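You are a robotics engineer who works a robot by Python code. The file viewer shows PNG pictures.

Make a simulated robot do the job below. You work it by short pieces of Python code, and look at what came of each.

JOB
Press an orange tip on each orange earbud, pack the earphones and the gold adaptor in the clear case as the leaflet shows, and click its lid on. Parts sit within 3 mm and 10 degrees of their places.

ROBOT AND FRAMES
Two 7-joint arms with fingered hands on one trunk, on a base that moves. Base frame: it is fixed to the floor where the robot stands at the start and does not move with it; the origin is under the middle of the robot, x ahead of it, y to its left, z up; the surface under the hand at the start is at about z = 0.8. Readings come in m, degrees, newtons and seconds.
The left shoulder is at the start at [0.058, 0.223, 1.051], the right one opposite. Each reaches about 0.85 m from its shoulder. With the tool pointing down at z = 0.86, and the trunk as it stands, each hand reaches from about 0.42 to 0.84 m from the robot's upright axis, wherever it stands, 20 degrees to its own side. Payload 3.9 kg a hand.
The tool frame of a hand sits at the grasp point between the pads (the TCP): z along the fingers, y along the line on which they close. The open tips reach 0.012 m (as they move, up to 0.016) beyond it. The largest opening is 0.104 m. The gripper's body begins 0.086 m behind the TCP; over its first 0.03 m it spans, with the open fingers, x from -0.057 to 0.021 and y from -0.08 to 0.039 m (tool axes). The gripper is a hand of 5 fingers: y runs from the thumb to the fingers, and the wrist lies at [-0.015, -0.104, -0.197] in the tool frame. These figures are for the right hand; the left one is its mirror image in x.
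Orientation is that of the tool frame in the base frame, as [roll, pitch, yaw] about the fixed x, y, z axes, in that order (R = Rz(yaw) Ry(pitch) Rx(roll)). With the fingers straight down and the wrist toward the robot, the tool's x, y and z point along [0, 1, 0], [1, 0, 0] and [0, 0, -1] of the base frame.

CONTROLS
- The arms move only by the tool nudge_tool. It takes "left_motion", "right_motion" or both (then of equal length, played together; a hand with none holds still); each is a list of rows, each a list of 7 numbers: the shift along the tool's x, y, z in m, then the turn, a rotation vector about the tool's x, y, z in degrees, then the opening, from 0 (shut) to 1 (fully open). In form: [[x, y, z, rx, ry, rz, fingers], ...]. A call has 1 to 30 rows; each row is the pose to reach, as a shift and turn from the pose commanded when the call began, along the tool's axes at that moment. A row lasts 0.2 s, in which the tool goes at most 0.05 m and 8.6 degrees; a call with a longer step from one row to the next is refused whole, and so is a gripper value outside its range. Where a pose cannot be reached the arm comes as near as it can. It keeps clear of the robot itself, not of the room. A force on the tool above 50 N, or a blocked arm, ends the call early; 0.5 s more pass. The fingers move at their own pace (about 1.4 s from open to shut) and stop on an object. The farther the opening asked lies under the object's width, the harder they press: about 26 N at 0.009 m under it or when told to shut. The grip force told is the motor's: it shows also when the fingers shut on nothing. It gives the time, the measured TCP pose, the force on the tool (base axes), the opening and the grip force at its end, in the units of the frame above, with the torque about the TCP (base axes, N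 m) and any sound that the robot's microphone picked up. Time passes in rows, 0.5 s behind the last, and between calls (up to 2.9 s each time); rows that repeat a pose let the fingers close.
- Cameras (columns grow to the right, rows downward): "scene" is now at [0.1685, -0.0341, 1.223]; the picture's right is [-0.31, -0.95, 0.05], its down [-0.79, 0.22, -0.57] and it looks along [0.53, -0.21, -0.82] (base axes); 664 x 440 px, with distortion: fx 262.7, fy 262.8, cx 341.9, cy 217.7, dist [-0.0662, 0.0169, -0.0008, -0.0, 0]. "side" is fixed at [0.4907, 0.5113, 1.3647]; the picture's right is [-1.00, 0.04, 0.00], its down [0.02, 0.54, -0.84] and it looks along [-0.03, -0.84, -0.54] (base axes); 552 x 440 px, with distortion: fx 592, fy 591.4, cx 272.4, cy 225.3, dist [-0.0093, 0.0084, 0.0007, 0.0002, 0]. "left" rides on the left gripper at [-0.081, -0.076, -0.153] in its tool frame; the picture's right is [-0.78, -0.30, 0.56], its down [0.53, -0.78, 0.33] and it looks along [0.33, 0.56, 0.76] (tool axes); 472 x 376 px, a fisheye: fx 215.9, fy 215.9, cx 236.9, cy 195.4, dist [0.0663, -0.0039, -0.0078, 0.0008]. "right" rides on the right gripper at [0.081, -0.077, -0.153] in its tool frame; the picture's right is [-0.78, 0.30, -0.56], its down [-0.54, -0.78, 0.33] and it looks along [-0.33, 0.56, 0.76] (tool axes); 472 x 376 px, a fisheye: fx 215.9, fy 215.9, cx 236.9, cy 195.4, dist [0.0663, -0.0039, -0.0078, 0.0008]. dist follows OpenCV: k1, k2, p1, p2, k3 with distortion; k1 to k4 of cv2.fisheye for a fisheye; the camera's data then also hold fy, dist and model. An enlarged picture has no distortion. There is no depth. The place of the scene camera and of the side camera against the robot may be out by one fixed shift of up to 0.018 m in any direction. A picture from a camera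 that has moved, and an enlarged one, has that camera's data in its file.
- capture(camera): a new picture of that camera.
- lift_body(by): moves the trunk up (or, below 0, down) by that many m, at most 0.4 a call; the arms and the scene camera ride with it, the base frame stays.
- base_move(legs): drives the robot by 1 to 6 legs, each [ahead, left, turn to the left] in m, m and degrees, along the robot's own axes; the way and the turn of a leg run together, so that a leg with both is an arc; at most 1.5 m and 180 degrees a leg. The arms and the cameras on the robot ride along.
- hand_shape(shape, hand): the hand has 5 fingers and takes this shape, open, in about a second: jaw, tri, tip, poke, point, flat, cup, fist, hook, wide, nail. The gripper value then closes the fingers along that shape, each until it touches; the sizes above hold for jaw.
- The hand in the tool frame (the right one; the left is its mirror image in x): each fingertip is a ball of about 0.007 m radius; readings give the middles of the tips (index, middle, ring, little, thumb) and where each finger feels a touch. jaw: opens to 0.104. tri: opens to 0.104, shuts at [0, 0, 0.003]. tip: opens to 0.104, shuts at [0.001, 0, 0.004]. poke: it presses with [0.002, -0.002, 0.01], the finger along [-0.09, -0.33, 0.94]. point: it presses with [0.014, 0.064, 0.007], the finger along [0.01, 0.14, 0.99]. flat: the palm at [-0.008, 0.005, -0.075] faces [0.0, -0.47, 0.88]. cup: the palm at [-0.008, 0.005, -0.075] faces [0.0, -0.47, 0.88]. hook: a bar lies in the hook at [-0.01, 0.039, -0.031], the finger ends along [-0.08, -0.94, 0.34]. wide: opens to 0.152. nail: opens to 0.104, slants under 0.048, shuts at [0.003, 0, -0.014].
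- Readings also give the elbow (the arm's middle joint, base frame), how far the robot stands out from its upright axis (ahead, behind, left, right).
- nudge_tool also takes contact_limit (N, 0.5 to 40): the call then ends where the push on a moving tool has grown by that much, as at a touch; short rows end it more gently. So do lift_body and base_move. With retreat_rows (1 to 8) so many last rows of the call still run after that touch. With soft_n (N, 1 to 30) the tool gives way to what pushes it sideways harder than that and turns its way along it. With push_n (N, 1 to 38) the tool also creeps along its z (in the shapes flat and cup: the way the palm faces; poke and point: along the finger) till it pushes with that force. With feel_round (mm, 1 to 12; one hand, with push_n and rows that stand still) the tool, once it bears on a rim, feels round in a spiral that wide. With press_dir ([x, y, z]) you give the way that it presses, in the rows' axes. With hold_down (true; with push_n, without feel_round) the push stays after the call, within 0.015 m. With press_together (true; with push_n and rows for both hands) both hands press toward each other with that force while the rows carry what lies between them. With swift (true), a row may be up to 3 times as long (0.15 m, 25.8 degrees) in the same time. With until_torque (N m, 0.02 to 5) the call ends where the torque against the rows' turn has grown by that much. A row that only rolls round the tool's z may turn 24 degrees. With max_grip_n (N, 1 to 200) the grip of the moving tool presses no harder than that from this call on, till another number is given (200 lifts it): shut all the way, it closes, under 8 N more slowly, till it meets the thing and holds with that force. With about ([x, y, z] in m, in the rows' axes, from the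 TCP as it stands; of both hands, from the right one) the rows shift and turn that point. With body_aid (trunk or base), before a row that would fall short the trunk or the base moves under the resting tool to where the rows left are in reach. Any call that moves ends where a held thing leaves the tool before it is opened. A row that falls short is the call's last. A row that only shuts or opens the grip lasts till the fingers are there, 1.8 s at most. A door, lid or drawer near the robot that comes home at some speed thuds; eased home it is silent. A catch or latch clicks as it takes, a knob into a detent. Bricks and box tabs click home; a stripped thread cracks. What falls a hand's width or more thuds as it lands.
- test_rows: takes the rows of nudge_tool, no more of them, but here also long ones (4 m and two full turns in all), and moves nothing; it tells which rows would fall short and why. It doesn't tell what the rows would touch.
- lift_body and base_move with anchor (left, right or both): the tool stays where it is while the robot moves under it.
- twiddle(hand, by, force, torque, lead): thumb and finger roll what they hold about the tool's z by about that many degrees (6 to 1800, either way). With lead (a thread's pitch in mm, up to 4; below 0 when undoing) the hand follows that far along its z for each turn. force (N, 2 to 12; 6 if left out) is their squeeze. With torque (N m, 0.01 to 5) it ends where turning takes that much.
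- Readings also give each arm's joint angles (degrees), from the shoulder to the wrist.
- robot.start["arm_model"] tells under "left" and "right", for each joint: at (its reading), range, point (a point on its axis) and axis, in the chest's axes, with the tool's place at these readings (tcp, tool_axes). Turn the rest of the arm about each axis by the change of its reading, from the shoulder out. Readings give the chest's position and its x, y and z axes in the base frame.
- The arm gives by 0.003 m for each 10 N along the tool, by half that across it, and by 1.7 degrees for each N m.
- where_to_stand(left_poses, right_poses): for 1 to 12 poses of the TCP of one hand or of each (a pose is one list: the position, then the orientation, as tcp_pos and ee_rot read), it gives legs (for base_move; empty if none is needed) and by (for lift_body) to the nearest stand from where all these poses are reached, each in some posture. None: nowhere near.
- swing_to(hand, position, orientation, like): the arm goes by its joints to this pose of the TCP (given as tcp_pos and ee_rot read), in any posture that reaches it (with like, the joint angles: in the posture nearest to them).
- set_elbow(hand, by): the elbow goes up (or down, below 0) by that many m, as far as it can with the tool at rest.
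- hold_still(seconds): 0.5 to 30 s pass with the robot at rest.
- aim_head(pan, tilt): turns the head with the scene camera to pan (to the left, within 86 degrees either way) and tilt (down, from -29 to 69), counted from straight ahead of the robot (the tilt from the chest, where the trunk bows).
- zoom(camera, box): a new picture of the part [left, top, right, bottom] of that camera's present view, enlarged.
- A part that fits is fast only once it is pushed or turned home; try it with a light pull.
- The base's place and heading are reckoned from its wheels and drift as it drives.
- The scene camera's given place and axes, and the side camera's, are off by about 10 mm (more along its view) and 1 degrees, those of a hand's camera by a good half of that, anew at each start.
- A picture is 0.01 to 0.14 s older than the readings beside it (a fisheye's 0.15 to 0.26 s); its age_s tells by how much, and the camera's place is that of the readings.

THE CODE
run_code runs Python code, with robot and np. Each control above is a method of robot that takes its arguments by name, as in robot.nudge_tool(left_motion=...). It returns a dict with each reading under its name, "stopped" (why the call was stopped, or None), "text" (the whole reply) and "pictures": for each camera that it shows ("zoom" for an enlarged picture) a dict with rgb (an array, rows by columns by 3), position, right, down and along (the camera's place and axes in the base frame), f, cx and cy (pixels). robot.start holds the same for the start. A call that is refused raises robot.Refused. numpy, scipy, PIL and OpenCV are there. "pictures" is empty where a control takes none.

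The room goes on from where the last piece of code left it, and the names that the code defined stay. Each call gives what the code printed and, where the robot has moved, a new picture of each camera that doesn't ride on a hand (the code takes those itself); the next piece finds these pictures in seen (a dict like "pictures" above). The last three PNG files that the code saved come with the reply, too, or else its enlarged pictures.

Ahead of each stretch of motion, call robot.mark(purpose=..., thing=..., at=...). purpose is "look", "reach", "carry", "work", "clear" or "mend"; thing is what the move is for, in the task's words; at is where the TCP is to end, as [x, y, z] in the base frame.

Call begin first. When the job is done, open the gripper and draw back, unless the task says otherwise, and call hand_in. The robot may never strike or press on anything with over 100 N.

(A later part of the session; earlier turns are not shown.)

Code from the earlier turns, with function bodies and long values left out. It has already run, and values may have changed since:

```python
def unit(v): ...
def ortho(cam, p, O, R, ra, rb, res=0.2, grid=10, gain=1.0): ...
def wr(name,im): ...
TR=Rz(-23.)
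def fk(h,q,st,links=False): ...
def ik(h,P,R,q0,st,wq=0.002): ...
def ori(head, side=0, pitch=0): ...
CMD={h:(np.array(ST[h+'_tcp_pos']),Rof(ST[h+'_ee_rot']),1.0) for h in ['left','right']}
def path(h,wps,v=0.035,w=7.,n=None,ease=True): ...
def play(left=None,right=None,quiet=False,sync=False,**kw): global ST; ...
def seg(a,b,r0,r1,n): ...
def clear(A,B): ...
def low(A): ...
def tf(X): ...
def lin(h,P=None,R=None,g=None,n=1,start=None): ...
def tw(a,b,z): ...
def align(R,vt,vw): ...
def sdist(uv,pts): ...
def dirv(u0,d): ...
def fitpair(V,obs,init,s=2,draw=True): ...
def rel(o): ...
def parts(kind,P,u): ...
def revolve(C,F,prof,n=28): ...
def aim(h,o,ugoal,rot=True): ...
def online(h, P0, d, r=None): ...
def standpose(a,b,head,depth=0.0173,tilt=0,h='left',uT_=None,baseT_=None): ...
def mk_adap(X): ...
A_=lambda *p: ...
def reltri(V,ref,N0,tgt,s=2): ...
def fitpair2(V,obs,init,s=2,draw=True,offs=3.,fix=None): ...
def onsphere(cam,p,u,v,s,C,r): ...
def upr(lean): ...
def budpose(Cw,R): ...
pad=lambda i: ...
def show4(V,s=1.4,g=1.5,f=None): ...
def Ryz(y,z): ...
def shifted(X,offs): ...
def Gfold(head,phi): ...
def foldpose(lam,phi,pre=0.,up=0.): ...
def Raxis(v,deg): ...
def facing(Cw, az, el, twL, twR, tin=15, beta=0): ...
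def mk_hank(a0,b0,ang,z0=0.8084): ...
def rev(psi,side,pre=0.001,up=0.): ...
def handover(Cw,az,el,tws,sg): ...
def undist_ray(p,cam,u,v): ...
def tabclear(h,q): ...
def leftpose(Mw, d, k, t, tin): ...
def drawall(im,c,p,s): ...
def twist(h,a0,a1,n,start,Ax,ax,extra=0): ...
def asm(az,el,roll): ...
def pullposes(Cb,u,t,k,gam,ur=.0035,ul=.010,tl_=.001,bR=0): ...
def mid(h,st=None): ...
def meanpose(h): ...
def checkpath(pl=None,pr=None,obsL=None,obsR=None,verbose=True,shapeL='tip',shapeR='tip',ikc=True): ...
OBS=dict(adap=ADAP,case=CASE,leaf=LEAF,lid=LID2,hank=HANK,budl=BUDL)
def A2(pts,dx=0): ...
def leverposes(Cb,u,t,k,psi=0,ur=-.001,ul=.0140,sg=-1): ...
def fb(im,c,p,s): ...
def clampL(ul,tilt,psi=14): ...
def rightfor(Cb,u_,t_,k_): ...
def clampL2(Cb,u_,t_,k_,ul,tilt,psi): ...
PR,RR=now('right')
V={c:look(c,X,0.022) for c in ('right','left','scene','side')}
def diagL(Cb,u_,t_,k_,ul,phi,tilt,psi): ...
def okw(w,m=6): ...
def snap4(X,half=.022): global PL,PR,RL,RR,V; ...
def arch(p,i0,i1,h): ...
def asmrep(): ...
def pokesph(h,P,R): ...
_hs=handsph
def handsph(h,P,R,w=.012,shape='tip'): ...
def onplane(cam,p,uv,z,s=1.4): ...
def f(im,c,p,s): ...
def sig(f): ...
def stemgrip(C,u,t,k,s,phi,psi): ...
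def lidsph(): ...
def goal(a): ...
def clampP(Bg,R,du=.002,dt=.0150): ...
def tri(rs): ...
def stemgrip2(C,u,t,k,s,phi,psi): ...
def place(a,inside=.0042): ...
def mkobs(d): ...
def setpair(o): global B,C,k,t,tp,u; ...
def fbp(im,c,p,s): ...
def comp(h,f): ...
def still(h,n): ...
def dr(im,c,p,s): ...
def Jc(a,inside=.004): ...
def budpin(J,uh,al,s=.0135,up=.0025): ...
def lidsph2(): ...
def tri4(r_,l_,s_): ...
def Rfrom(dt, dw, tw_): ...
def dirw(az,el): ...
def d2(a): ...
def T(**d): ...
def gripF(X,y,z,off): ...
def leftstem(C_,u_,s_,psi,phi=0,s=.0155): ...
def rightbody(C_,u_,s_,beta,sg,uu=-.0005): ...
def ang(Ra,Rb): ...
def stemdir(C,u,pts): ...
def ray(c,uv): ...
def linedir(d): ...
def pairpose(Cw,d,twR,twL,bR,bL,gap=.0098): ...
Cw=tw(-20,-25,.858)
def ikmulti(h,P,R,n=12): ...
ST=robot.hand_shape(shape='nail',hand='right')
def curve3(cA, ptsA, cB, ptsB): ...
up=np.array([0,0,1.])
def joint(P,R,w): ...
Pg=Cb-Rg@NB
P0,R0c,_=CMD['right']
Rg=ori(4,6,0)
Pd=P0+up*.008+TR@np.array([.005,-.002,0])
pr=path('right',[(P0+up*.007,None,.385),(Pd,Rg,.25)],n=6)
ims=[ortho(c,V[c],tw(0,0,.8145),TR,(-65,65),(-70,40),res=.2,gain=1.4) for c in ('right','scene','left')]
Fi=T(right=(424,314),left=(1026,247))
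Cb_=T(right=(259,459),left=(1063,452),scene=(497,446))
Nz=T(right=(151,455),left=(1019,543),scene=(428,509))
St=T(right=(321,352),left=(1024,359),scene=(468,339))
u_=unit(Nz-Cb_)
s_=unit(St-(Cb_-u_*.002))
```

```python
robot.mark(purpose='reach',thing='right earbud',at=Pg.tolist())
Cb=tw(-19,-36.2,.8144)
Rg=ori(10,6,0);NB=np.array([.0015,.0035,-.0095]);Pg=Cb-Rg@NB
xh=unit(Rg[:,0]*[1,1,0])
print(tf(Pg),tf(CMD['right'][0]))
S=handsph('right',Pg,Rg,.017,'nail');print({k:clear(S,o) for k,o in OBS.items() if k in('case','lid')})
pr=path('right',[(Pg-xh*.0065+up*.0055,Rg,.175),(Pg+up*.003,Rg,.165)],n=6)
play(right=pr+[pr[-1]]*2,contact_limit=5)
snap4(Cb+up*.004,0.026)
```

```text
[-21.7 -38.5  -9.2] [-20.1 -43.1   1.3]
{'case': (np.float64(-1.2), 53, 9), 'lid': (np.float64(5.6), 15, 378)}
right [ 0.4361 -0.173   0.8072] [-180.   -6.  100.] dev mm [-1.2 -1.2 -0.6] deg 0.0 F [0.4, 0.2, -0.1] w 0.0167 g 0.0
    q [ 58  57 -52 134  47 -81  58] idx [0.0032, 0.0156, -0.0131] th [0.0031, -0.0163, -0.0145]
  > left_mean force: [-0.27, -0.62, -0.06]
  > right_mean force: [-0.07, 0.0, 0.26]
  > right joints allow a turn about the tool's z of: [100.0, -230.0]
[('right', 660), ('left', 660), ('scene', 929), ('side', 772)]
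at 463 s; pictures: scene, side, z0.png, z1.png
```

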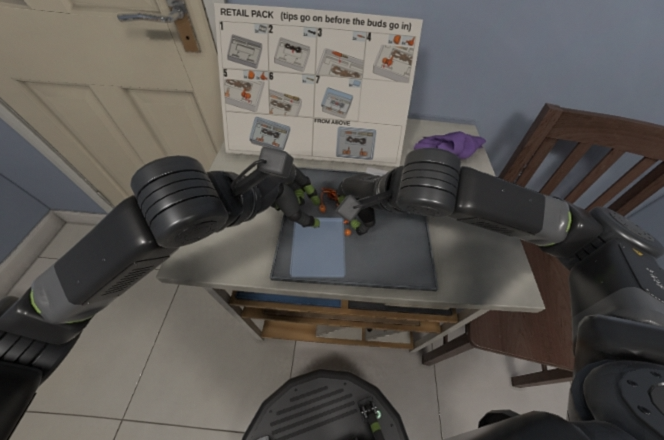

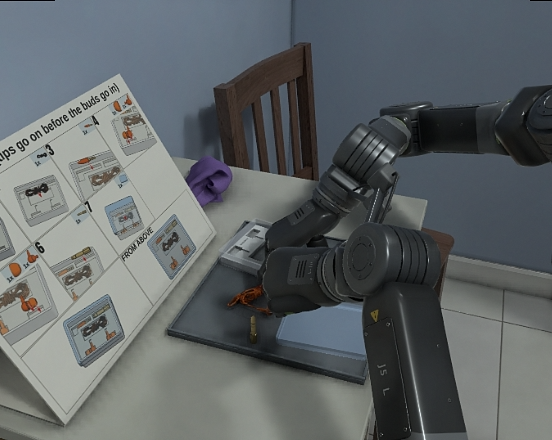

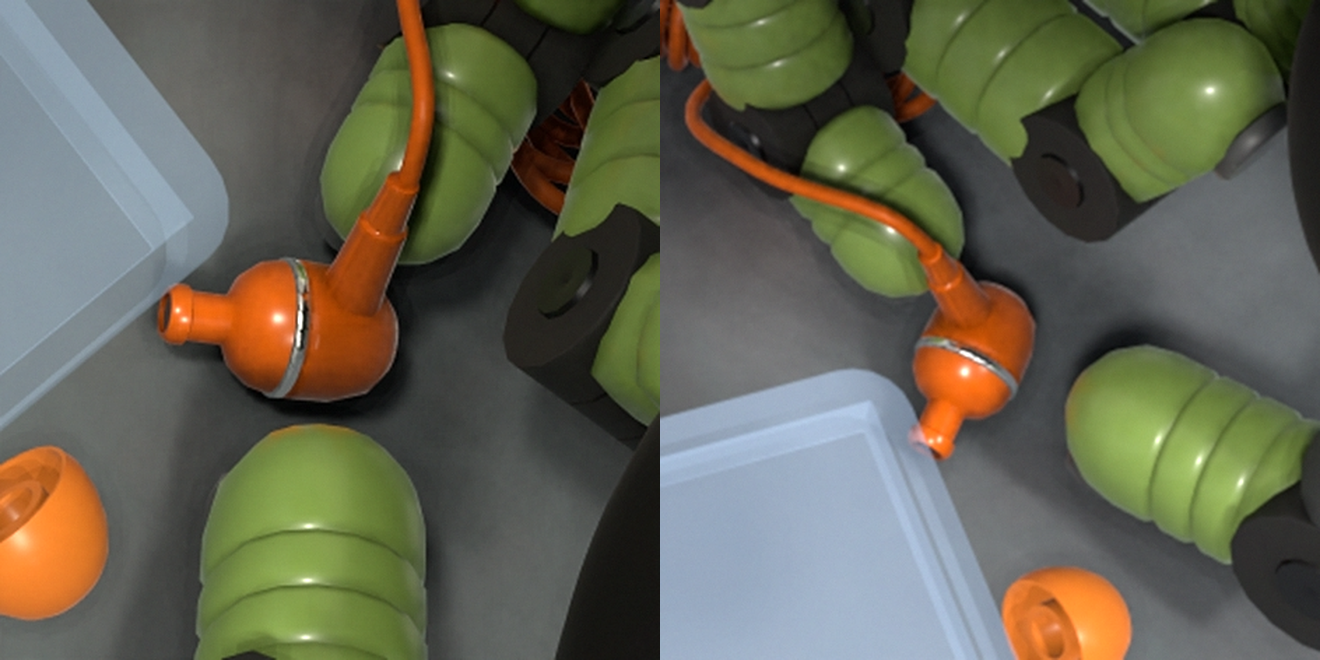

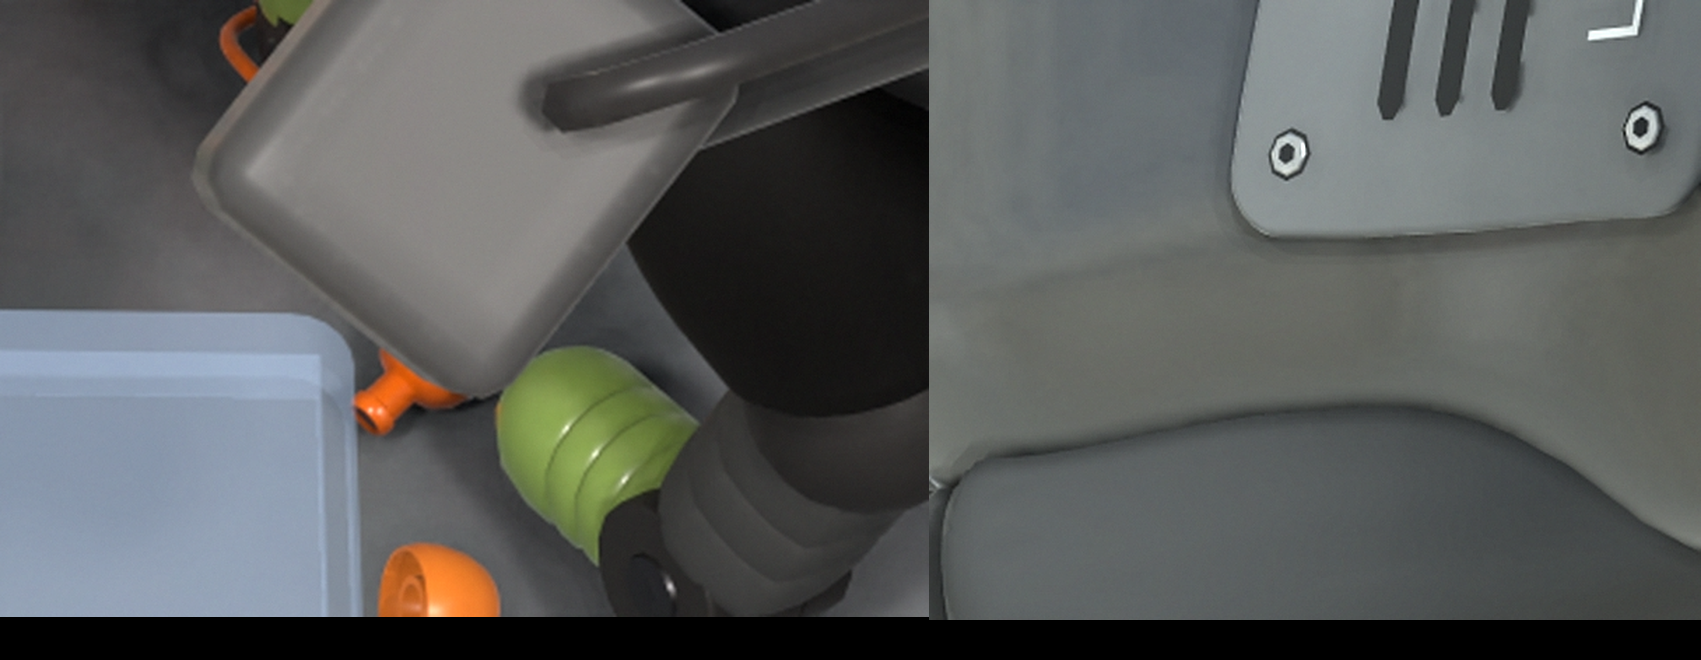

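```python
Fi=T(right=(407,180),left=(899,231))
Ft=T(right=(313,530),left=(1143,423),scene=(573,424))
Cb_=T(right=(309,331),left=(974,351))
Nz=T(right=(168,312),left=(928,449),scene=(367,418))
St=T(right=(403,178),left=(931,250))
for nm,X in (('idx',Fi),('th',Ft),('bud',Cb_),('noz',Nz),('stem',St)): print(nm,np.round((X-PR)@RR*1e3,1))
r=play(right=still('right',8),push_n=3,sync=True)
snap4(Cb+up*.004,0.026)
```

```text
[ -9.1 -29.6  10.1] [-0.6 -0.1  0.3 -0.5]
[-34.1 -47.8   8.7] [-0.5  0.   0.1 -0.1  0.2 -0.3]
[-20.3 -35.5   2.9] [-0.6 -0.1  0.3 -0.5]
[-29.2 -28.3  -0.2] [-0.8  0.3  0.  -0.2  0.2 -0.7]
[-17.1 -29.5  19.6] [-0.4 -0.   0.2 -0.3]
idx [  3.   16.  -15.5]
th [  1.2 -14.9 -14.3]
bud [ 3.4  3.3 -8.2]
noz [13.8 -0.2 -3.9]
stem [  8.5   9.3 -24.5]
right [ 0.4376 -0.1718  0.8009] [-180.    -6.2   99.9] dev mm [0. 0. 0.] deg 0.0 F [-0.4, 0.7, 2.4] w 0.0175 g 0.0
    q [ 57  57 -52 134  46 -80  58] idx [0.0034, 0.0156, -0.014] th [0.0025, -0.0165, -0.0147]
  > left_mean force: [-0.03, -0.02, 0.04]
  > right_mean force: [0.05, -0.13, 1.42]
  > right_touch: [[0.0023, 0.0156, -0.0067], -, -, -, [-0.0024, -0.0139, -0.0081]]
  > right joints allow a turn about the tool's z of: [100.0, -220.0]
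[('right', 660), ('left', 660), ('scene', 929), ('side', 772)]
at 465 s; pictures: scene, side, z0.png, z1.png
```

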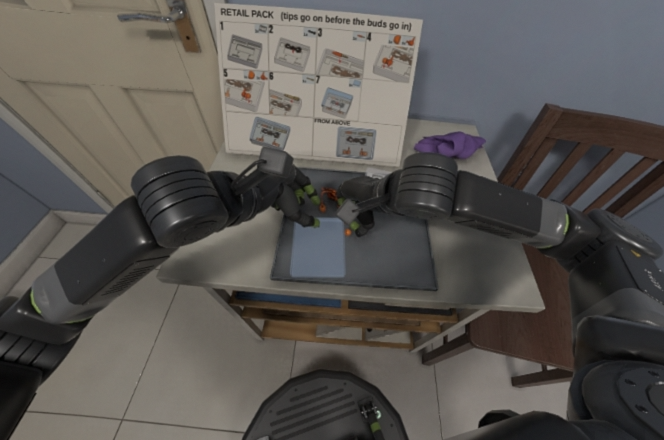

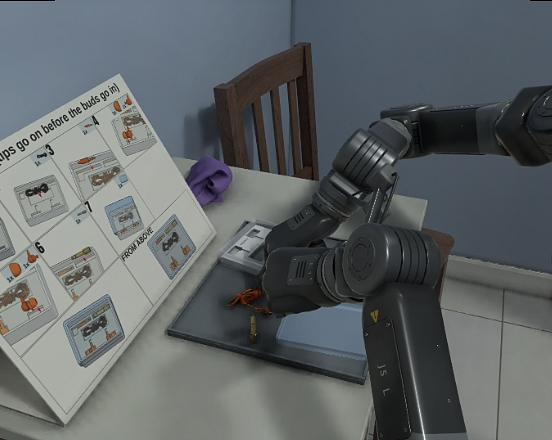

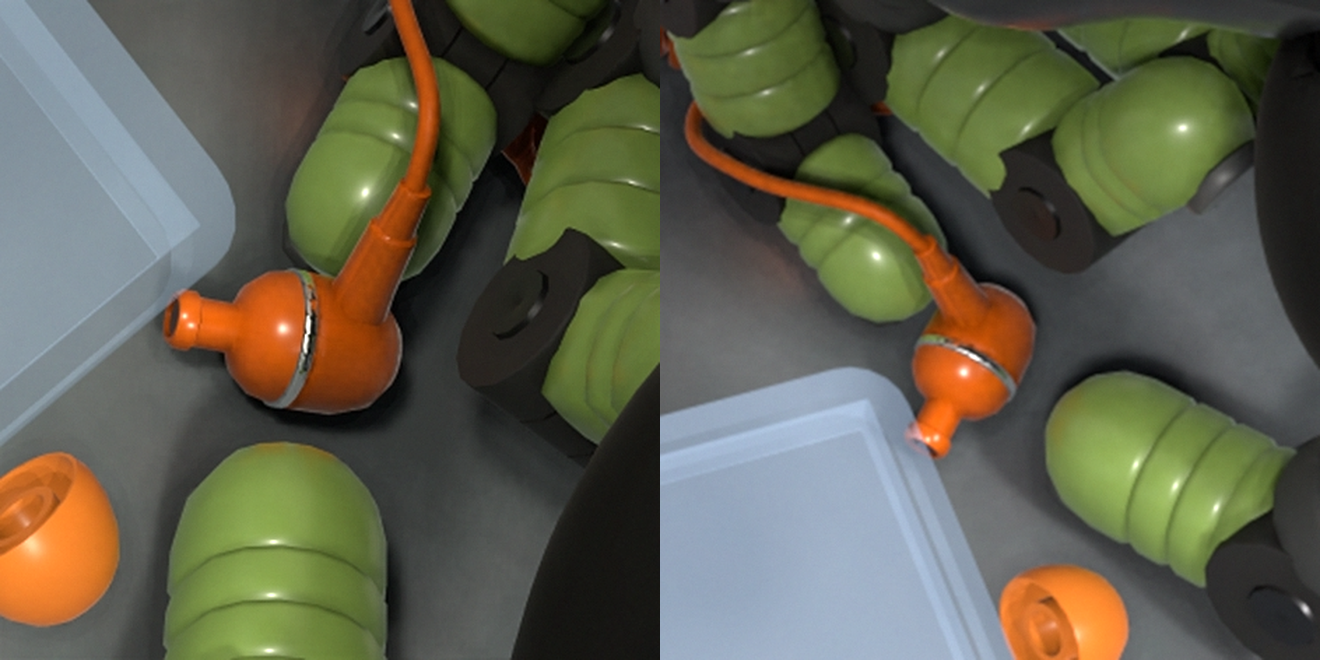

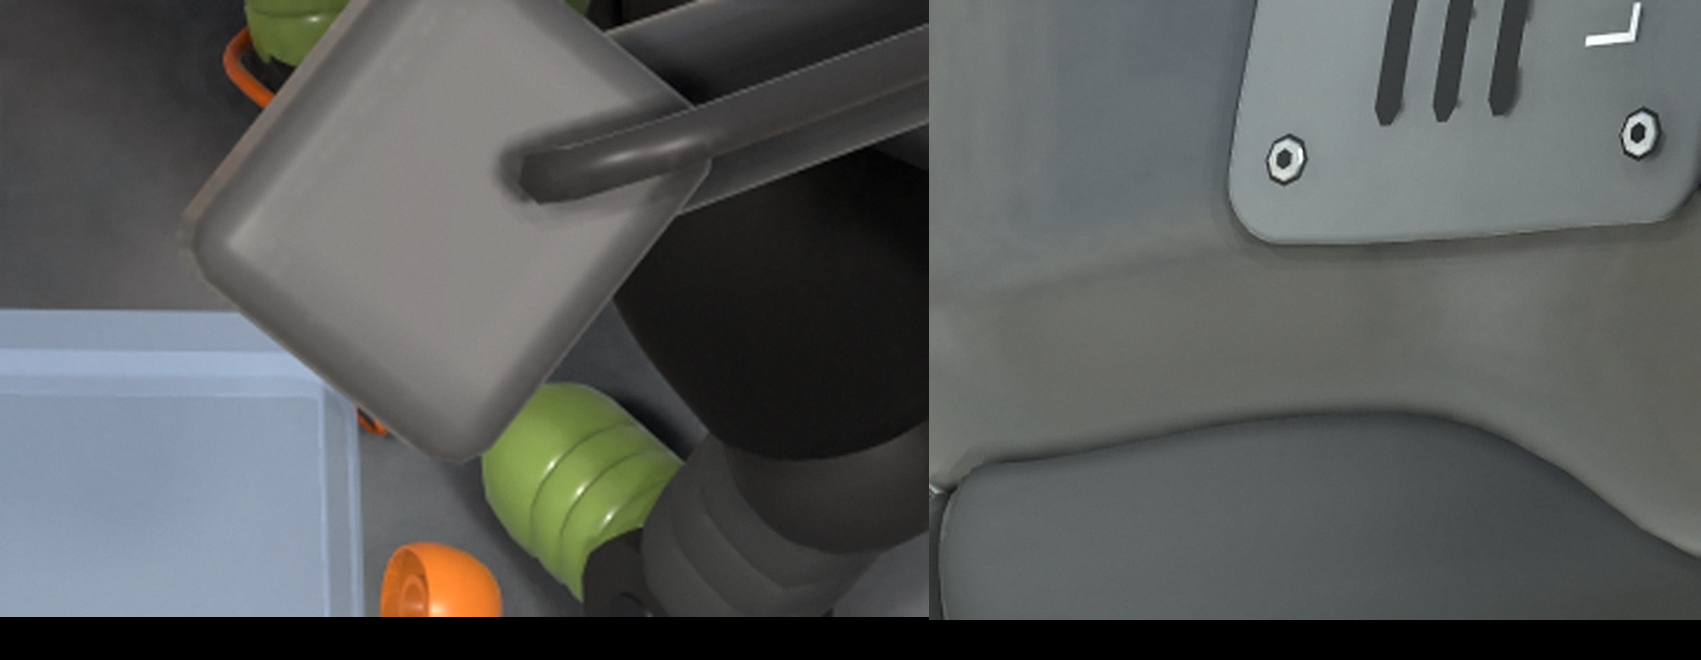

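```python
Fi=T(right=(371,206),left=(882,259))
Ft=T(right=(278,545),left=(1119,448))
Cb_=T(right=(313,340),left=(974,351))
Nz=T(right=(171,320),left=(928,449))
St=T(right=(413,188),left=(926,242))
for nm,X in (('idx',Fi),('th',Ft),('bud',Cb_),('noz',Nz),('stem',St)): print(nm,np.round((X-PR)@RR*1e3,1))
e=unit(Fi-Ft);o_=(Cb_-Ft)-e*((Cb_-Ft)@e);print('off line',np.round(o_@RR*1e3,1),'angle u-pinch',np.degrees(np.arccos(unit(Nz-Cb_)@e)))
```

```text
[ -6.8 -29.4   1.2] [-1.2 -0.2  0.7 -1. ]
[-31.5 -48.1  -1.3] [-0.9 -0.1  0.5 -0.7]
[-18.7 -36.3  -0. ] [-1.  -0.2  0.5 -0.8]
[-28.1 -28.8  -1.8] [-0.8 -0.1  0.4 -0.6]
[-13.5 -30.4  15. ] [-0.7 -0.1  0.4 -0.6]
idx [  1.5  17.9 -13.1]
th [ -0.9 -13.1 -11. ]
bud [  2.2   4.2 -11.9]
noz [13.3  0.3 -8.9]
stem [  5.8  11.8 -26.6]
off line [ 1.7 -0.1  0.3] angle u-pinch 105.0388561258315
at 465 s; pictures: none, as the robot has not moved
```

```python
P0,R0c,g0=CMD['right'];xh=unit(R0c[:,0]*[1,1,0]);yh=unit(R0c[:,1]*[1,1,0])
P1=P0+xh*.0020+yh*.0006
pr=lin('right',P1,n=2)+[(P1,R0c,g0)]+[(P1,R0c,0.)]*5
r=play(right=pr,push_n=2,max_grip_n=6,sync=True)
snap4(Cb+up*.004,0.022)
```

```text
right [ 0.4377 -0.169   0.7996] [-180.    -6.1  100. ] dev mm [0. 0. 0.] deg 0.0 F [0.9, 1.3, 1.0] w 0.0079 g 5.9
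    q [ 57  56 -52 134  46 -80  59] idx [0.0041, 0.0105, -0.0144] th [0.0027, -0.0131, -0.015]
  > left_mean force: [-0.1, -0.08, 0.15]
  > right_mean force: [0.08, -0.32, 1.5]
  > right_touch: [[0.003, 0.0054, -0.016], -, -, -, [0.0017, -0.0077, -0.013]]
  > right joints allow a turn about the tool's z of: [100.0, -220.0]
[('right', 660), ('left', 660), ('scene', 929), ('side', 772)]
at 467 s; pictures: scene, side, z0.png, z1.png
```

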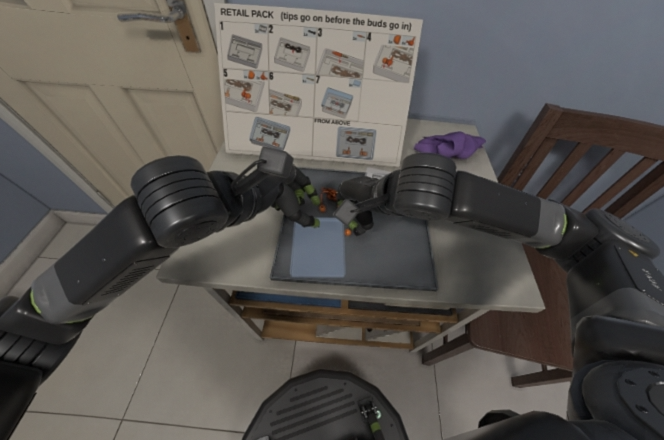

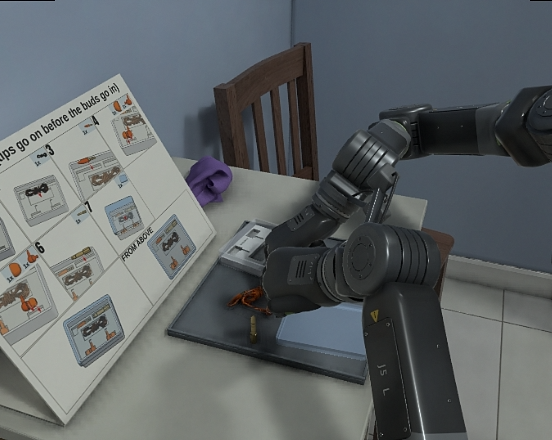

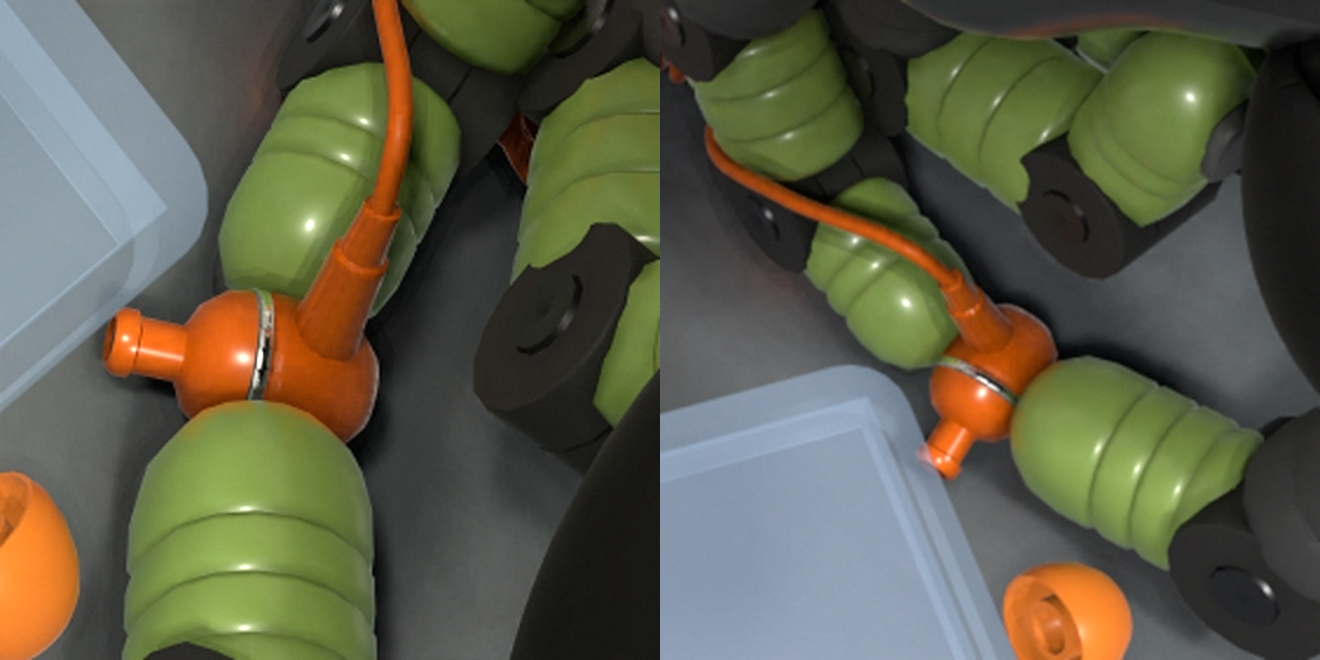

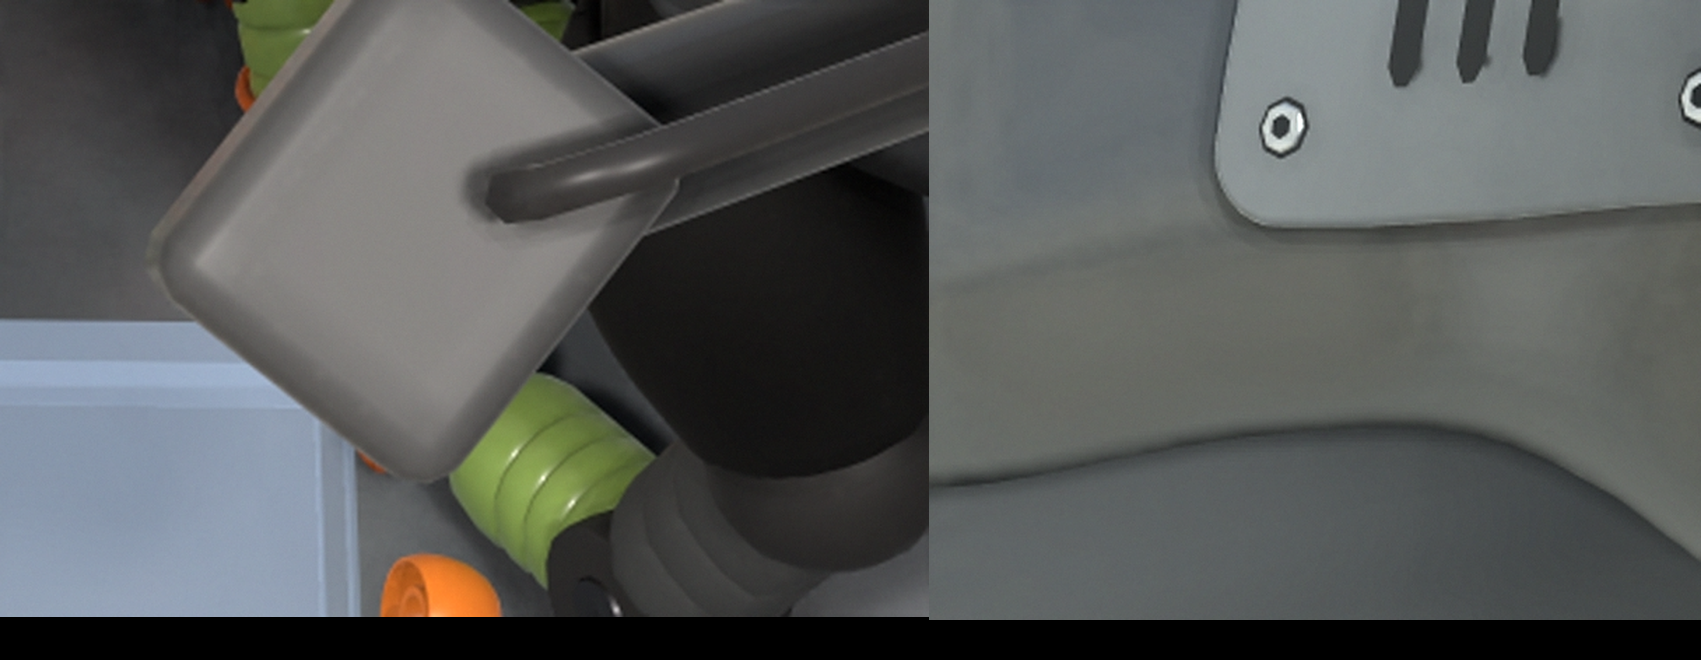

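```python
Fi=T(right=(318,243),left=(910,308))
Ft=T(right=(251,523),left=(1085,432))
Cb_=T(right=(277,372),left=(993,372))
Nz=T(right=(110,340),left=(939,467))
St=T(right=(383,207),left=(951,277))
for nm,X in (('idx',Fi),('th',Ft),('bud',Cb_),('noz',Nz),('stem',St)): print(nm,np.round((X-PR)@RR*1e3,1))
e=unit(Fi-Ft);o_=(Cb_-Ft)-e*((Cb_-Ft)@e);print('off line',np.round(o_@RR*1e3,1),'angle u-pinch',np.degrees(np.arccos(unit(Nz-Cb_)@e)),'u tool',unit(Nz-Cb_)@RR)
NBR=np.array([.003,-.001,-.0135]);NBL=np.array([-.003,-.001,-.0135])
for gap in (.0098,.0125):
  for bR in (15,35,50,65,90):
   for bL in (0,13):
    d=dirw(160,0);out=[]
    for dt in range(0,360,10):
        PR_,RR_,PL_,RL_=pairpose(Cw,d,0,dt,bR,bL,gap)
        c=clear(handsph('right',PR_,RR_,.0105,'nail'),handsph('left',PL_,RL_,.0105,'nail'));out.append((float(c[0]),dt,c[1],c[2]))
    out.sort(reverse=True);print(gap,bR,bL,out[:4])
```

```text
[-14.  -30.4   2.1] [-1.  -0.2  0.6 -0.8]
[-30.5 -44.4  -0. ] [-0.4 -0.1  0.2 -0.3]
[-22.9 -36.7   1.6] [-0.5 -0.1  0.3 -0.4]
[-31.6 -28.6  -0.6] [-0.2 -0.   0.1 -0.1]
[-19.7 -30.8  17.4] [-0.4 -0.1  0.2 -0.3]
idx [  2.6  10.8 -14.6]
th [ -0.4 -10.6 -12.9]
bud [  2.1  -0.1 -14.3]
noz [ 13.3  -3.  -10.8]
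stem [  6.9   5.8 -29.6]
off line [ 1.  -0.2 -0.5] angle u-pinch 97.55044235723432 u tool [ 0.9277 -0.2404  0.2856]
0.0098 15 0 [(-4.5, 200, 0, 35), (-4.8, 190, 15, 15), (-5.4, 120, 20, 21), (-5.5, 180, 15, 15)]
0.0098 15 13 [(-3.2, 130, 15, 15), (-3.2, 120, 15, 36), (-3.4, 200, 15, 15), (-4.2, 140, 15, 15)]
0.0098 35 0 [(-2.8, 130, 15, 15), (-3.9, 140, 18, 20), (-4.7, 190, 15, 15), (-4.7, 120, 15, 36)]
0.0098 35 13 [(-2.6, 130, 15, 15), (-3.4, 200, 15, 15), (-3.7, 140, 15, 15), (-3.7, 120, 15, 36)]
0.0098 50 0 [(-3.2, 130, 15, 36), (-3.6, 140, 15, 15), (-4.5, 150, 15, 15), (-5.1, 160, 15, 15)]
0.0098 50 13 [(-2.3, 130, 15, 15), (-3.4, 140, 15, 15), (-3.5, 200, 15, 15), (-4.1, 120, 15, 36)]
0.0098 65 0 [(-4.9, 330, 0, 15), (-5.6, 120, 15, 36), (-5.7, 340, 0, 15), (-6.1, 350, 0, 15)]
0.0098 65 13 [(-2.6, 130, 15, 36), (-3.1, 140, 15, 15), (-3.6, 320, 0, 15), (-4.1, 150, 15, 15)]
0.0098 90 0 [(-2.4, 310, 0, 15), (-3.8, 320, 0, 15), (-4.7, 300, 10, 58), (-4.9, 330, 0, 15)]
0.0098 90 13 [(-2.3, 310, 0, 15), (-3.3, 300, 0, 36), (-3.6, 320, 0, 15), (-4.7, 330, 0, 15)]
0.0125 15 0 [(-2.9, 180, 15, 15), (-2.9, 130, 20, 20), (-3.1, 170, 15, 15), (-3.4, 190, 0, 35)]
0.0125 15 13 [(-0.9, 130, 15, 15), (-1.7, 140, 15, 15), (-1.9, 190, 15, 15), (-2.4, 150, 15, 15)]
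0.0125 35 0 [(-1.5, 140, 15, 15), (-2.2, 150, 15, 15), (-2.6, 180, 15, 15), (-2.7, 160, 15, 15)]
0.0125 35 13 [(-1.2, 140, 15, 15), (-1.2, 130, 15, 36), (-1.8, 190, 15, 15), (-1.9, 150, 15, 15)]
0.0125 50 0 [(-1.5, 140, 15, 36), (-2.0, 150, 15, 15), (-2.5, 160, 15, 15), (-3.1, 340, 0, 15)]
0.0125 50 13 [(-1.0, 140, 15, 15), (-1.7, 150, 15, 15), (-1.7, 130, 15, 36), (-1.8, 190, 15, 15)]
0.0125 65 0 [(-2.5, 330, 0, 15), (-3.1, 340, 0, 15), (-3.4, 350, 0, 15), (-5.8, 120, 15, 36)]
0.0125 65 13 [(-0.8, 140, 15, 15), (-1.3, 320, 0, 15), (-1.6, 150, 15, 15), (-2.1, 160, 15, 15)]
0.0125 90 0 [(-1.5, 320, 0, 15), (-2.2, 310, 0, 36), (-2.5, 330, 0, 15), (-3.1, 340, 0, 15)]
0.0125 90 13 [(-1.0, 310, 0, 36), (-1.3, 320, 0, 15), (-2.2, 330, 0, 15), (-2.5, 10, 0, 15)]
at 467 s; pictures: none, as the robot has not moved
```

```python
V3=V
snap4(PR+RR@np.array([-.025,.01,-.025]),0.04)
```

```text
[('right', 660), ('left', 660), ('scene', 929), ('side', 772)]
at 467 s; pictures: z0.png, z1.png
```

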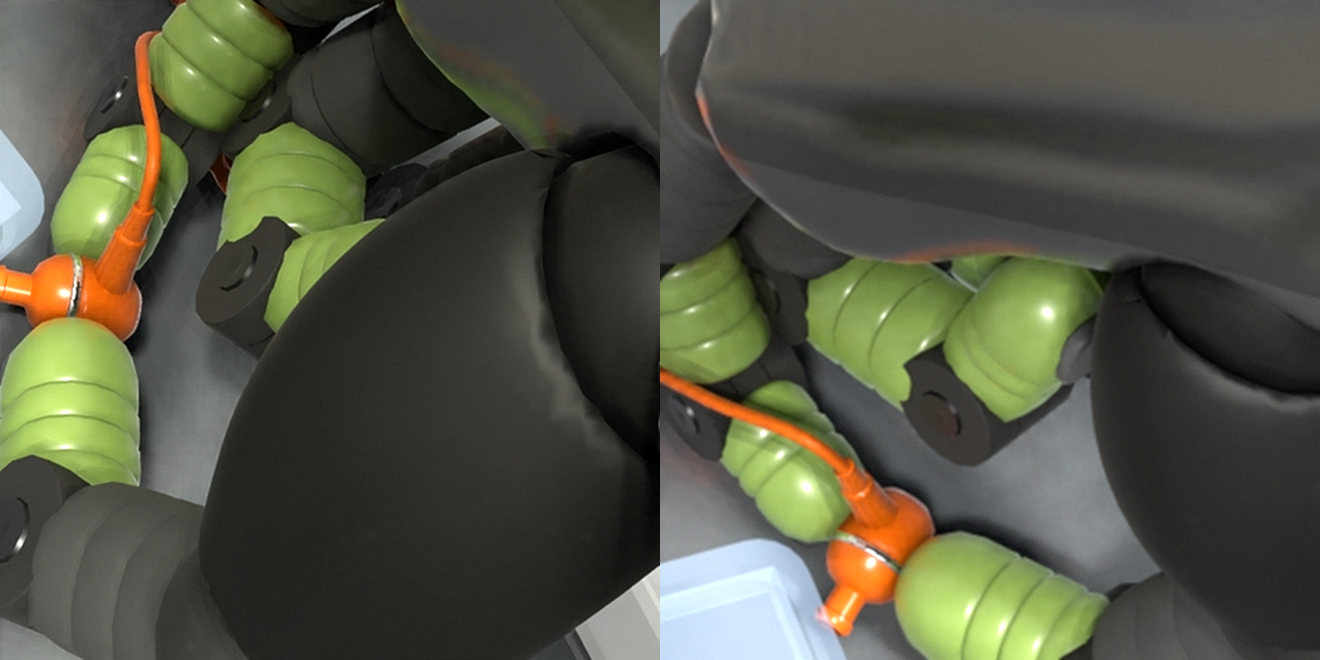

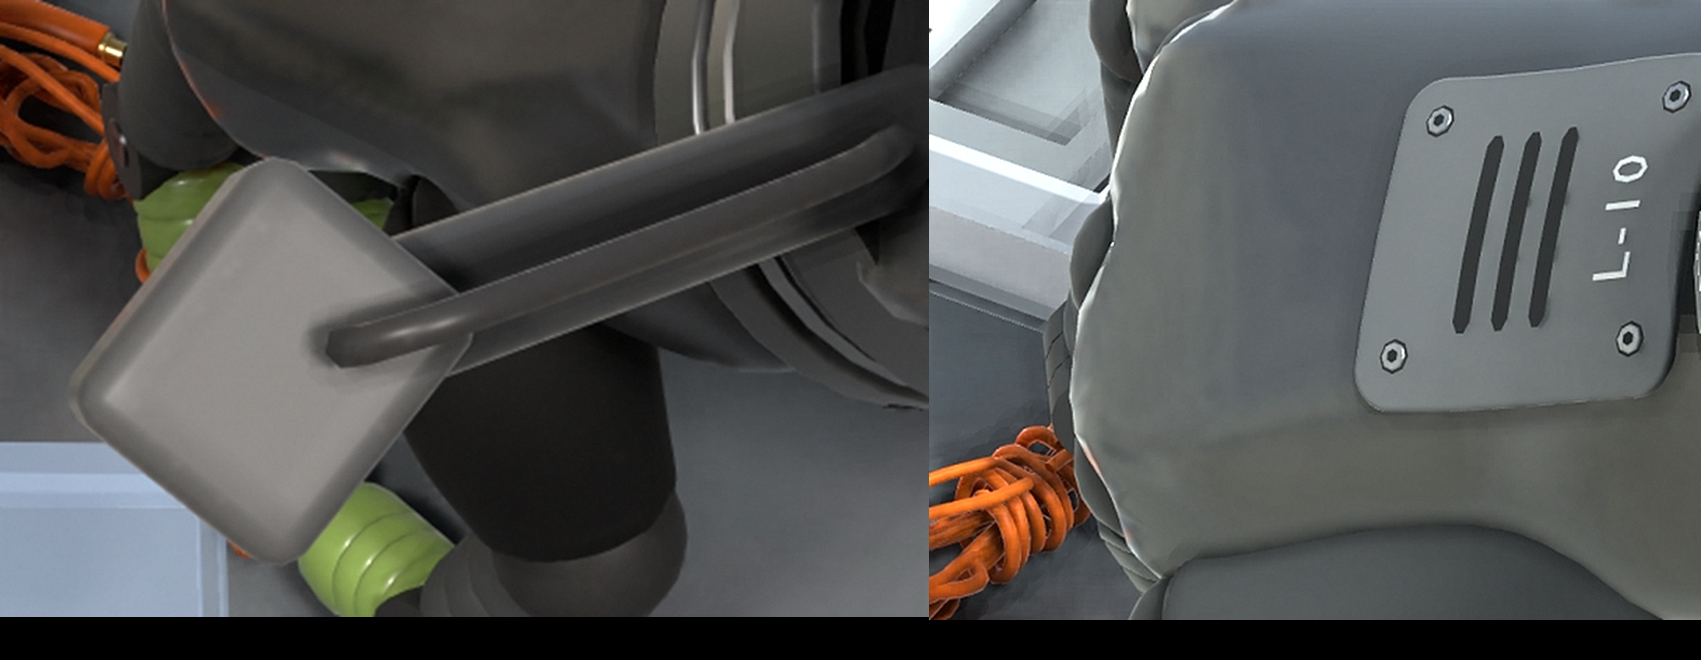

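```python
K=T(right=(238,268),left=(941,413));print('middle DIP inner face',np.round((K-PR)@RR*1e3,1))
K2=T(right=(258,97),left=(767,292));print('middle PIP inner face',np.round((K2-PR)@RR*1e3,1))
print(ST['right_fingertips'])
Tw=tw(-50.8,-36.5,.8144)
qL=np.array(ST['left_joint angles'])
for hd in (-28,-18,-8):
  for sd in (20,25,30,35):
    R=ori(hd,sd,0);q,e,er,m=ik('left',Tw-R@NBL,R,np.array([95,-10,-95,95,50,-95,85.]),ST);print(hd,sd,round(e,1),round(er,1),round(m),q.round().astype(int).tolist())
```

```text
[-17.8 -42.2  23. ] [-0.6 -0.2  0.4 -0.4]
middle DIP inner face [ -3.1   1.2 -36.3]
[  3.8 -27.2  20.2] [-0.4 -0.1  0.3 -0.3]
middle PIP inner face [ -2.5  27.5 -33.4]
[[0.0041, 0.0105, -0.0144], [-0.0077, -0.0032, -0.0549], [-0.0252, -0.0063, -0.0623], [-0.0352, -0.0081, -0.0676], [0.0027, -0.0131, -0.015]]
-28 20 0.0 0.0 11 [102, -12, -101, 97, 51, -91, 78]
-28 25 0.0 0.0 8 [103, -15, -102, 95, 51, -95, 76]
-28 30 0.0 0.0 5 [102, -18, -103, 93, 50, -98, 74]
-28 35 0.0 0.0 2 [101, -21, -104, 90, 49, -102, 71]
-18 20 0.0 0.0 7 [104, -16, -102, 93, 56, -95, 86]
-18 25 0.0 0.0 4 [104, -19, -103, 90, 56, -99, 83]
-18 30 0.0 0.0 1 [103, -22, -104, 87, 55, -102, 80]
-18 35 0.0 0.0 0 [96, -23, -100, 84, 47, -110, 73]
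-8 20 0.0 0.0 4 [105, -19, -103, 88, 61, -99, 93]
-8 25 0.0 0.0 1 [104, -22, -104, 84, 61, -102, 89]
-8 30 0.1 0.0 0 [91, -23, -95, 80, 44, -115, 78]
-8 35 7.1 2.5 0 [93, -23, -97, 80, 46, -115, 76]
at 467 s; pictures: none, as the robot has not moved
```

```python
K=T(right=(121,94),left=(684,413));print('index DIP inner face',np.round((K-PR)@RR*1e3,1))
_hs_old=_hs
def _hs(h,P,R,w=0.012,shape='tip'):
    yi=w/2+.0065;yt=-w/2-.0075
    if shape=='tip':
        S_=seg((0,yi,.004),(.001,yi+.007,-.010),.0072,.0075,4)+seg((.001,yi+.007,-.010),(.004,yi*.6+.024,-.035),.0075,.009,5)+seg((.004,yi*.6+.024,-.035),(.01,.03,-.085),.009,.012,6)
        S_+=seg((0,yt,.003),(0,yt-.006,-.014),.008,.009,4)+seg((0,yt-.006,-.014),(0,yt*.6-.022,-.05),.009,.012,5)+seg((0,yt*.6-.022,-.05),(0,-.04,-.105),.013,.022,5)
    else:
        S_=seg((.003,yi,-.014),(.004,yi+.016,-.022),.007,.008,4)+seg((.004,yi+.016,-.022),(.006,yi+.032,-.041),.008,.009,5)+seg((.006,yi+.032,-.041),(.01,.03,-.085),.009,.012,6)
        S_+=seg((.002,yt,-.0145),(0,yt-.022,-.021),.008,.009,4)+seg((0,yt-.022,-.021),(0,yt-.024,-.055),.009,.012,5)+seg((0,yt-.024,-.055),(0,-.04,-.105),.013,.022,5)
    for x,z,zd in ((-.0105,-.033,-.036),(-.027,-.037,-.042),(-.041,-.043,-.048)):
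        S_+=seg((x,.028,-.085),(x,.027,z),.01,.0088,5)+seg((x,.027,z),(x,.001,zd),.0085,.0085,3)+seg((x,.001,zd),(x+.002,-.005,zd-.018),.007,.007,2)
    for x in (.002,-.018,-.038): S_+=seg((x,.02,-.1),(x*.5-.008,-.06,-.14),.02,.028,4)
    S_+=seg((-.015,-.07,-.155),(-.015,-.104,-.197),.04,.05,3)+[np.array([.085,-.082,-.162,.026]),np.array([.05,-.09,-.17,.02])]
    S_=np.array(S_)
    if h=='left': S_[:,0]*=-1
    return np.c_[P+S_[:,:3]@R.T,S_[:,3]]
uR=unit(np.array([.93,-.22,.28]))
def Rfrom3(dt,dw,tw_):
    dp=unit(dt*[1,0,1]);return Rfrom(dp,dw,tw_)@align(np.eye(3),dt,dp)
def pairpose3(Cw,d,twR,twL,uR,tL,gap=.0098):
    RR=Rfrom3(uR,d,twR);RL=Rfrom3(tL,-d,twL)
    return Cw-RR@NBR,RR,Cw+d*gap-RL@NBL,RL
for gap in (.0098,.0125):
   for bL in (-12,0,13,25,90):
    d=dirw(160,0);out=[]
    for dt in range(0,360,10):
        PR_,RR_,PL_,RL_=pairpose3(Cw,d,0,dt,uR,d2(bL),gap)
        c=clear(handsph('right',PR_,RR_,.0095,'nail'),handsph('left',PL_,RL_,.0100,'nail'));out.append((float(c[0]),dt,c[1],c[2]))
    out.sort(reverse=True);print(gap,bL,out[:6])
```

```text
[ -2.4 -16.7   5.6] [-0.9 -0.2  0.5 -0.7]
index DIP inner face [  8.   28.  -17.6]
0.0098 -12 [(-6.8, 210, 3, 33), (-6.9, 200, 15, 15), (-7.9, 190, 15, 15), (-8.8, 180, 16, 16), (-11.0, 170, 17, 17), (-11.3, 220, 3, 33)]
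0.0098 0 [(-5.4, 210, 15, 15), (-6.6, 200, 15, 15), (-7.3, 220, 3, 33), (-7.6, 190, 15, 15), (-8.3, 180, 15, 15), (-9.8, 230, 3, 33)]
0.0098 13 [(-3.7, 220, 15, 15), (-5.1, 230, 3, 33), (-5.1, 210, 15, 15), (-6.3, 200, 15, 15), (-6.4, 110, 21, 21), (-6.4, 100, 16, 36)]
0.0098 25 [(-2.0, 230, 15, 15), (-2.0, 110, 15, 15), (-3.1, 240, 5, 43), (-3.4, 220, 15, 15), (-3.6, 120, 20, 20), (-4.8, 210, 15, 15)]
0.0098 90 [(3.7, 270, 15, 0), (2.9, 80, 15, 15), (2.5, 260, 15, 15), (2.3, 280, 15, 0), (1.9, 70, 15, 0), (1.7, 90, 15, 15)]
0.0125 -12 [(-4.6, 200, 15, 15), (-5.4, 190, 15, 15), (-6.4, 210, 3, 33), (-6.6, 180, 16, 16), (-8.9, 170, 18, 18), (-10.6, 220, 3, 33)]
0.0125 0 [(-3.3, 210, 15, 15), (-4.3, 200, 15, 15), (-5.1, 190, 15, 15), (-5.9, 220, 3, 33), (-5.9, 180, 16, 16), (-7.7, 170, 17, 17)]
0.0125 13 [(-1.8, 220, 15, 15), (-3.0, 230, 3, 33), (-3.0, 210, 15, 15), (-3.7, 110, 21, 21), (-4.0, 200, 15, 15), (-4.5, 120, 20, 21)]
0.0125 25 [(-0.3, 230, 15, 15), (-0.4, 110, 16, 36), (-1.6, 220, 15, 15), (-1.6, 120, 15, 15), (-2.5, 240, 5, 43), (-2.7, 210, 15, 15)]
0.0125 90 [(5.1, 270, 15, 0), (4.4, 80, 15, 15), (4.1, 260, 15, 15), (3.9, 280, 15, 0), (3.4, 70, 15, 0), (3.3, 90, 15, 15)]
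at 467 s; pictures: none, as the robot has not moved
```

```python
OBS['hank']=mk_hank(29,-13,-27)
ROOT=tw(24,-20,.820);sR=unit(np.array([4.8+1.9,5.9-.5,-15.3+.6]))
def armsph(h,q):
    pts=fk(h,q,ST,True)[2];el,wr_=pts[3],pts[5]
    return np.array([np.r_[el+(wr_-el)*t,.055+(.045-.055)*t] for t in np.linspace(0,1,7)])
ALL=np.vstack([OBS[k] for k in ('adap','case','leaf','lid','hank','budl')])
def presspose(Cw,d,twR,roll,gap=.0098):
    RR=Rfrom3(uR,d,twR);yR=unit(RR[:,1]-d*(RR[:,1]@d))
    zL=-d;yL=Raxis(d,roll)@yR;RL=np.c_[np.cross(yL,zL),yL,zL]
    return Cw-RR@NBR,RR,Cw+d*gap-RL@NBL,RL
res=[]
for hz in (.842,.852):
 Cw=tw(0,-30,hz)
 for az in (80,100,120,140,160):
  for el in (15,30,45):
   for twR in (-45,-30,-15,0,15,30,45):
    for roll in (80,100,260,280):
      d=dirw(az,el);PR_,RR_,PL_,RL_=presspose(Cw,d,twR,roll)
      SR=handsph('right',PR_,RR_,.0095,'nail');SL=handsph('left',PL_,RL_,.008,'nail')
      c=clear(SR,SL)[0]
      if c<1.5: continue
      o1=min(low(SR),clear(SR,ALL)[0]);o2=min(low(SL),clear(SL,ALL)[0])
      if min(o1,o2)<4: continue
      res.append((hz,az,el,twR,roll,c,o1,o2,np.linalg.norm(Cw+RR_@sR*.018-ROOT)*1e3))
print(len(res))
qR0=np.array(ST['right_joint angles']);qL0=np.array(ST['left_joint angles']);out=[]
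for r_ in res:
    hz,az,el,twR,roll=r_[:5];PR_,RR_,PL_,RL_=presspose(tw(0,-30,hz),dirw(az,el),twR,roll)
    qr,e1,e2,m1=ik('right',PR_,RR_,qR0,ST)
    if e1>.3 or m1<8: continue
    ql,e3,e4,m2=ik('left',PL_,RL_,qL0,ST)
    if e3>.3 or m2<8: continue
    if min(tabclear('right',qr),tabclear('left',ql))<25: continue
    out.append(r_+(round(m1),round(m2),round(ang(RR_,CMD['right'][1])),np.degrees(np.arccos(-RL_[2,2])),qr.round().astype(int).tolist(),ql.round().astype(int).tolist()))
print(len(out))
for o in sorted(out,key=lambda o:o[11])[:45]: print([round(float(v),3) if not isinstance(v,list) else v for v in o])
```

```text
15
2
[0.852, 160.0, 15.0, 45.0, 100.0, 2.3, 9.5, 12.7, 43.615, 23.0, 29.0, 55.0, 75.0, [102, 38, -95, 83, 112, -92, 18], [113, 10, -118, 107, 33, -13, -40]]
[0.852, 160.0, 30.0, 30.0, 280.0, 2.0, 8.2, 11.0, 45.017, 25.0, 26.0, 56.0, 60.0, [86, 46, -75, 83, 116, -90, 12], [47, 3, -79, 109, -44, -72, 103]]
at 467 s; pictures: none, as the robot has not moved
```

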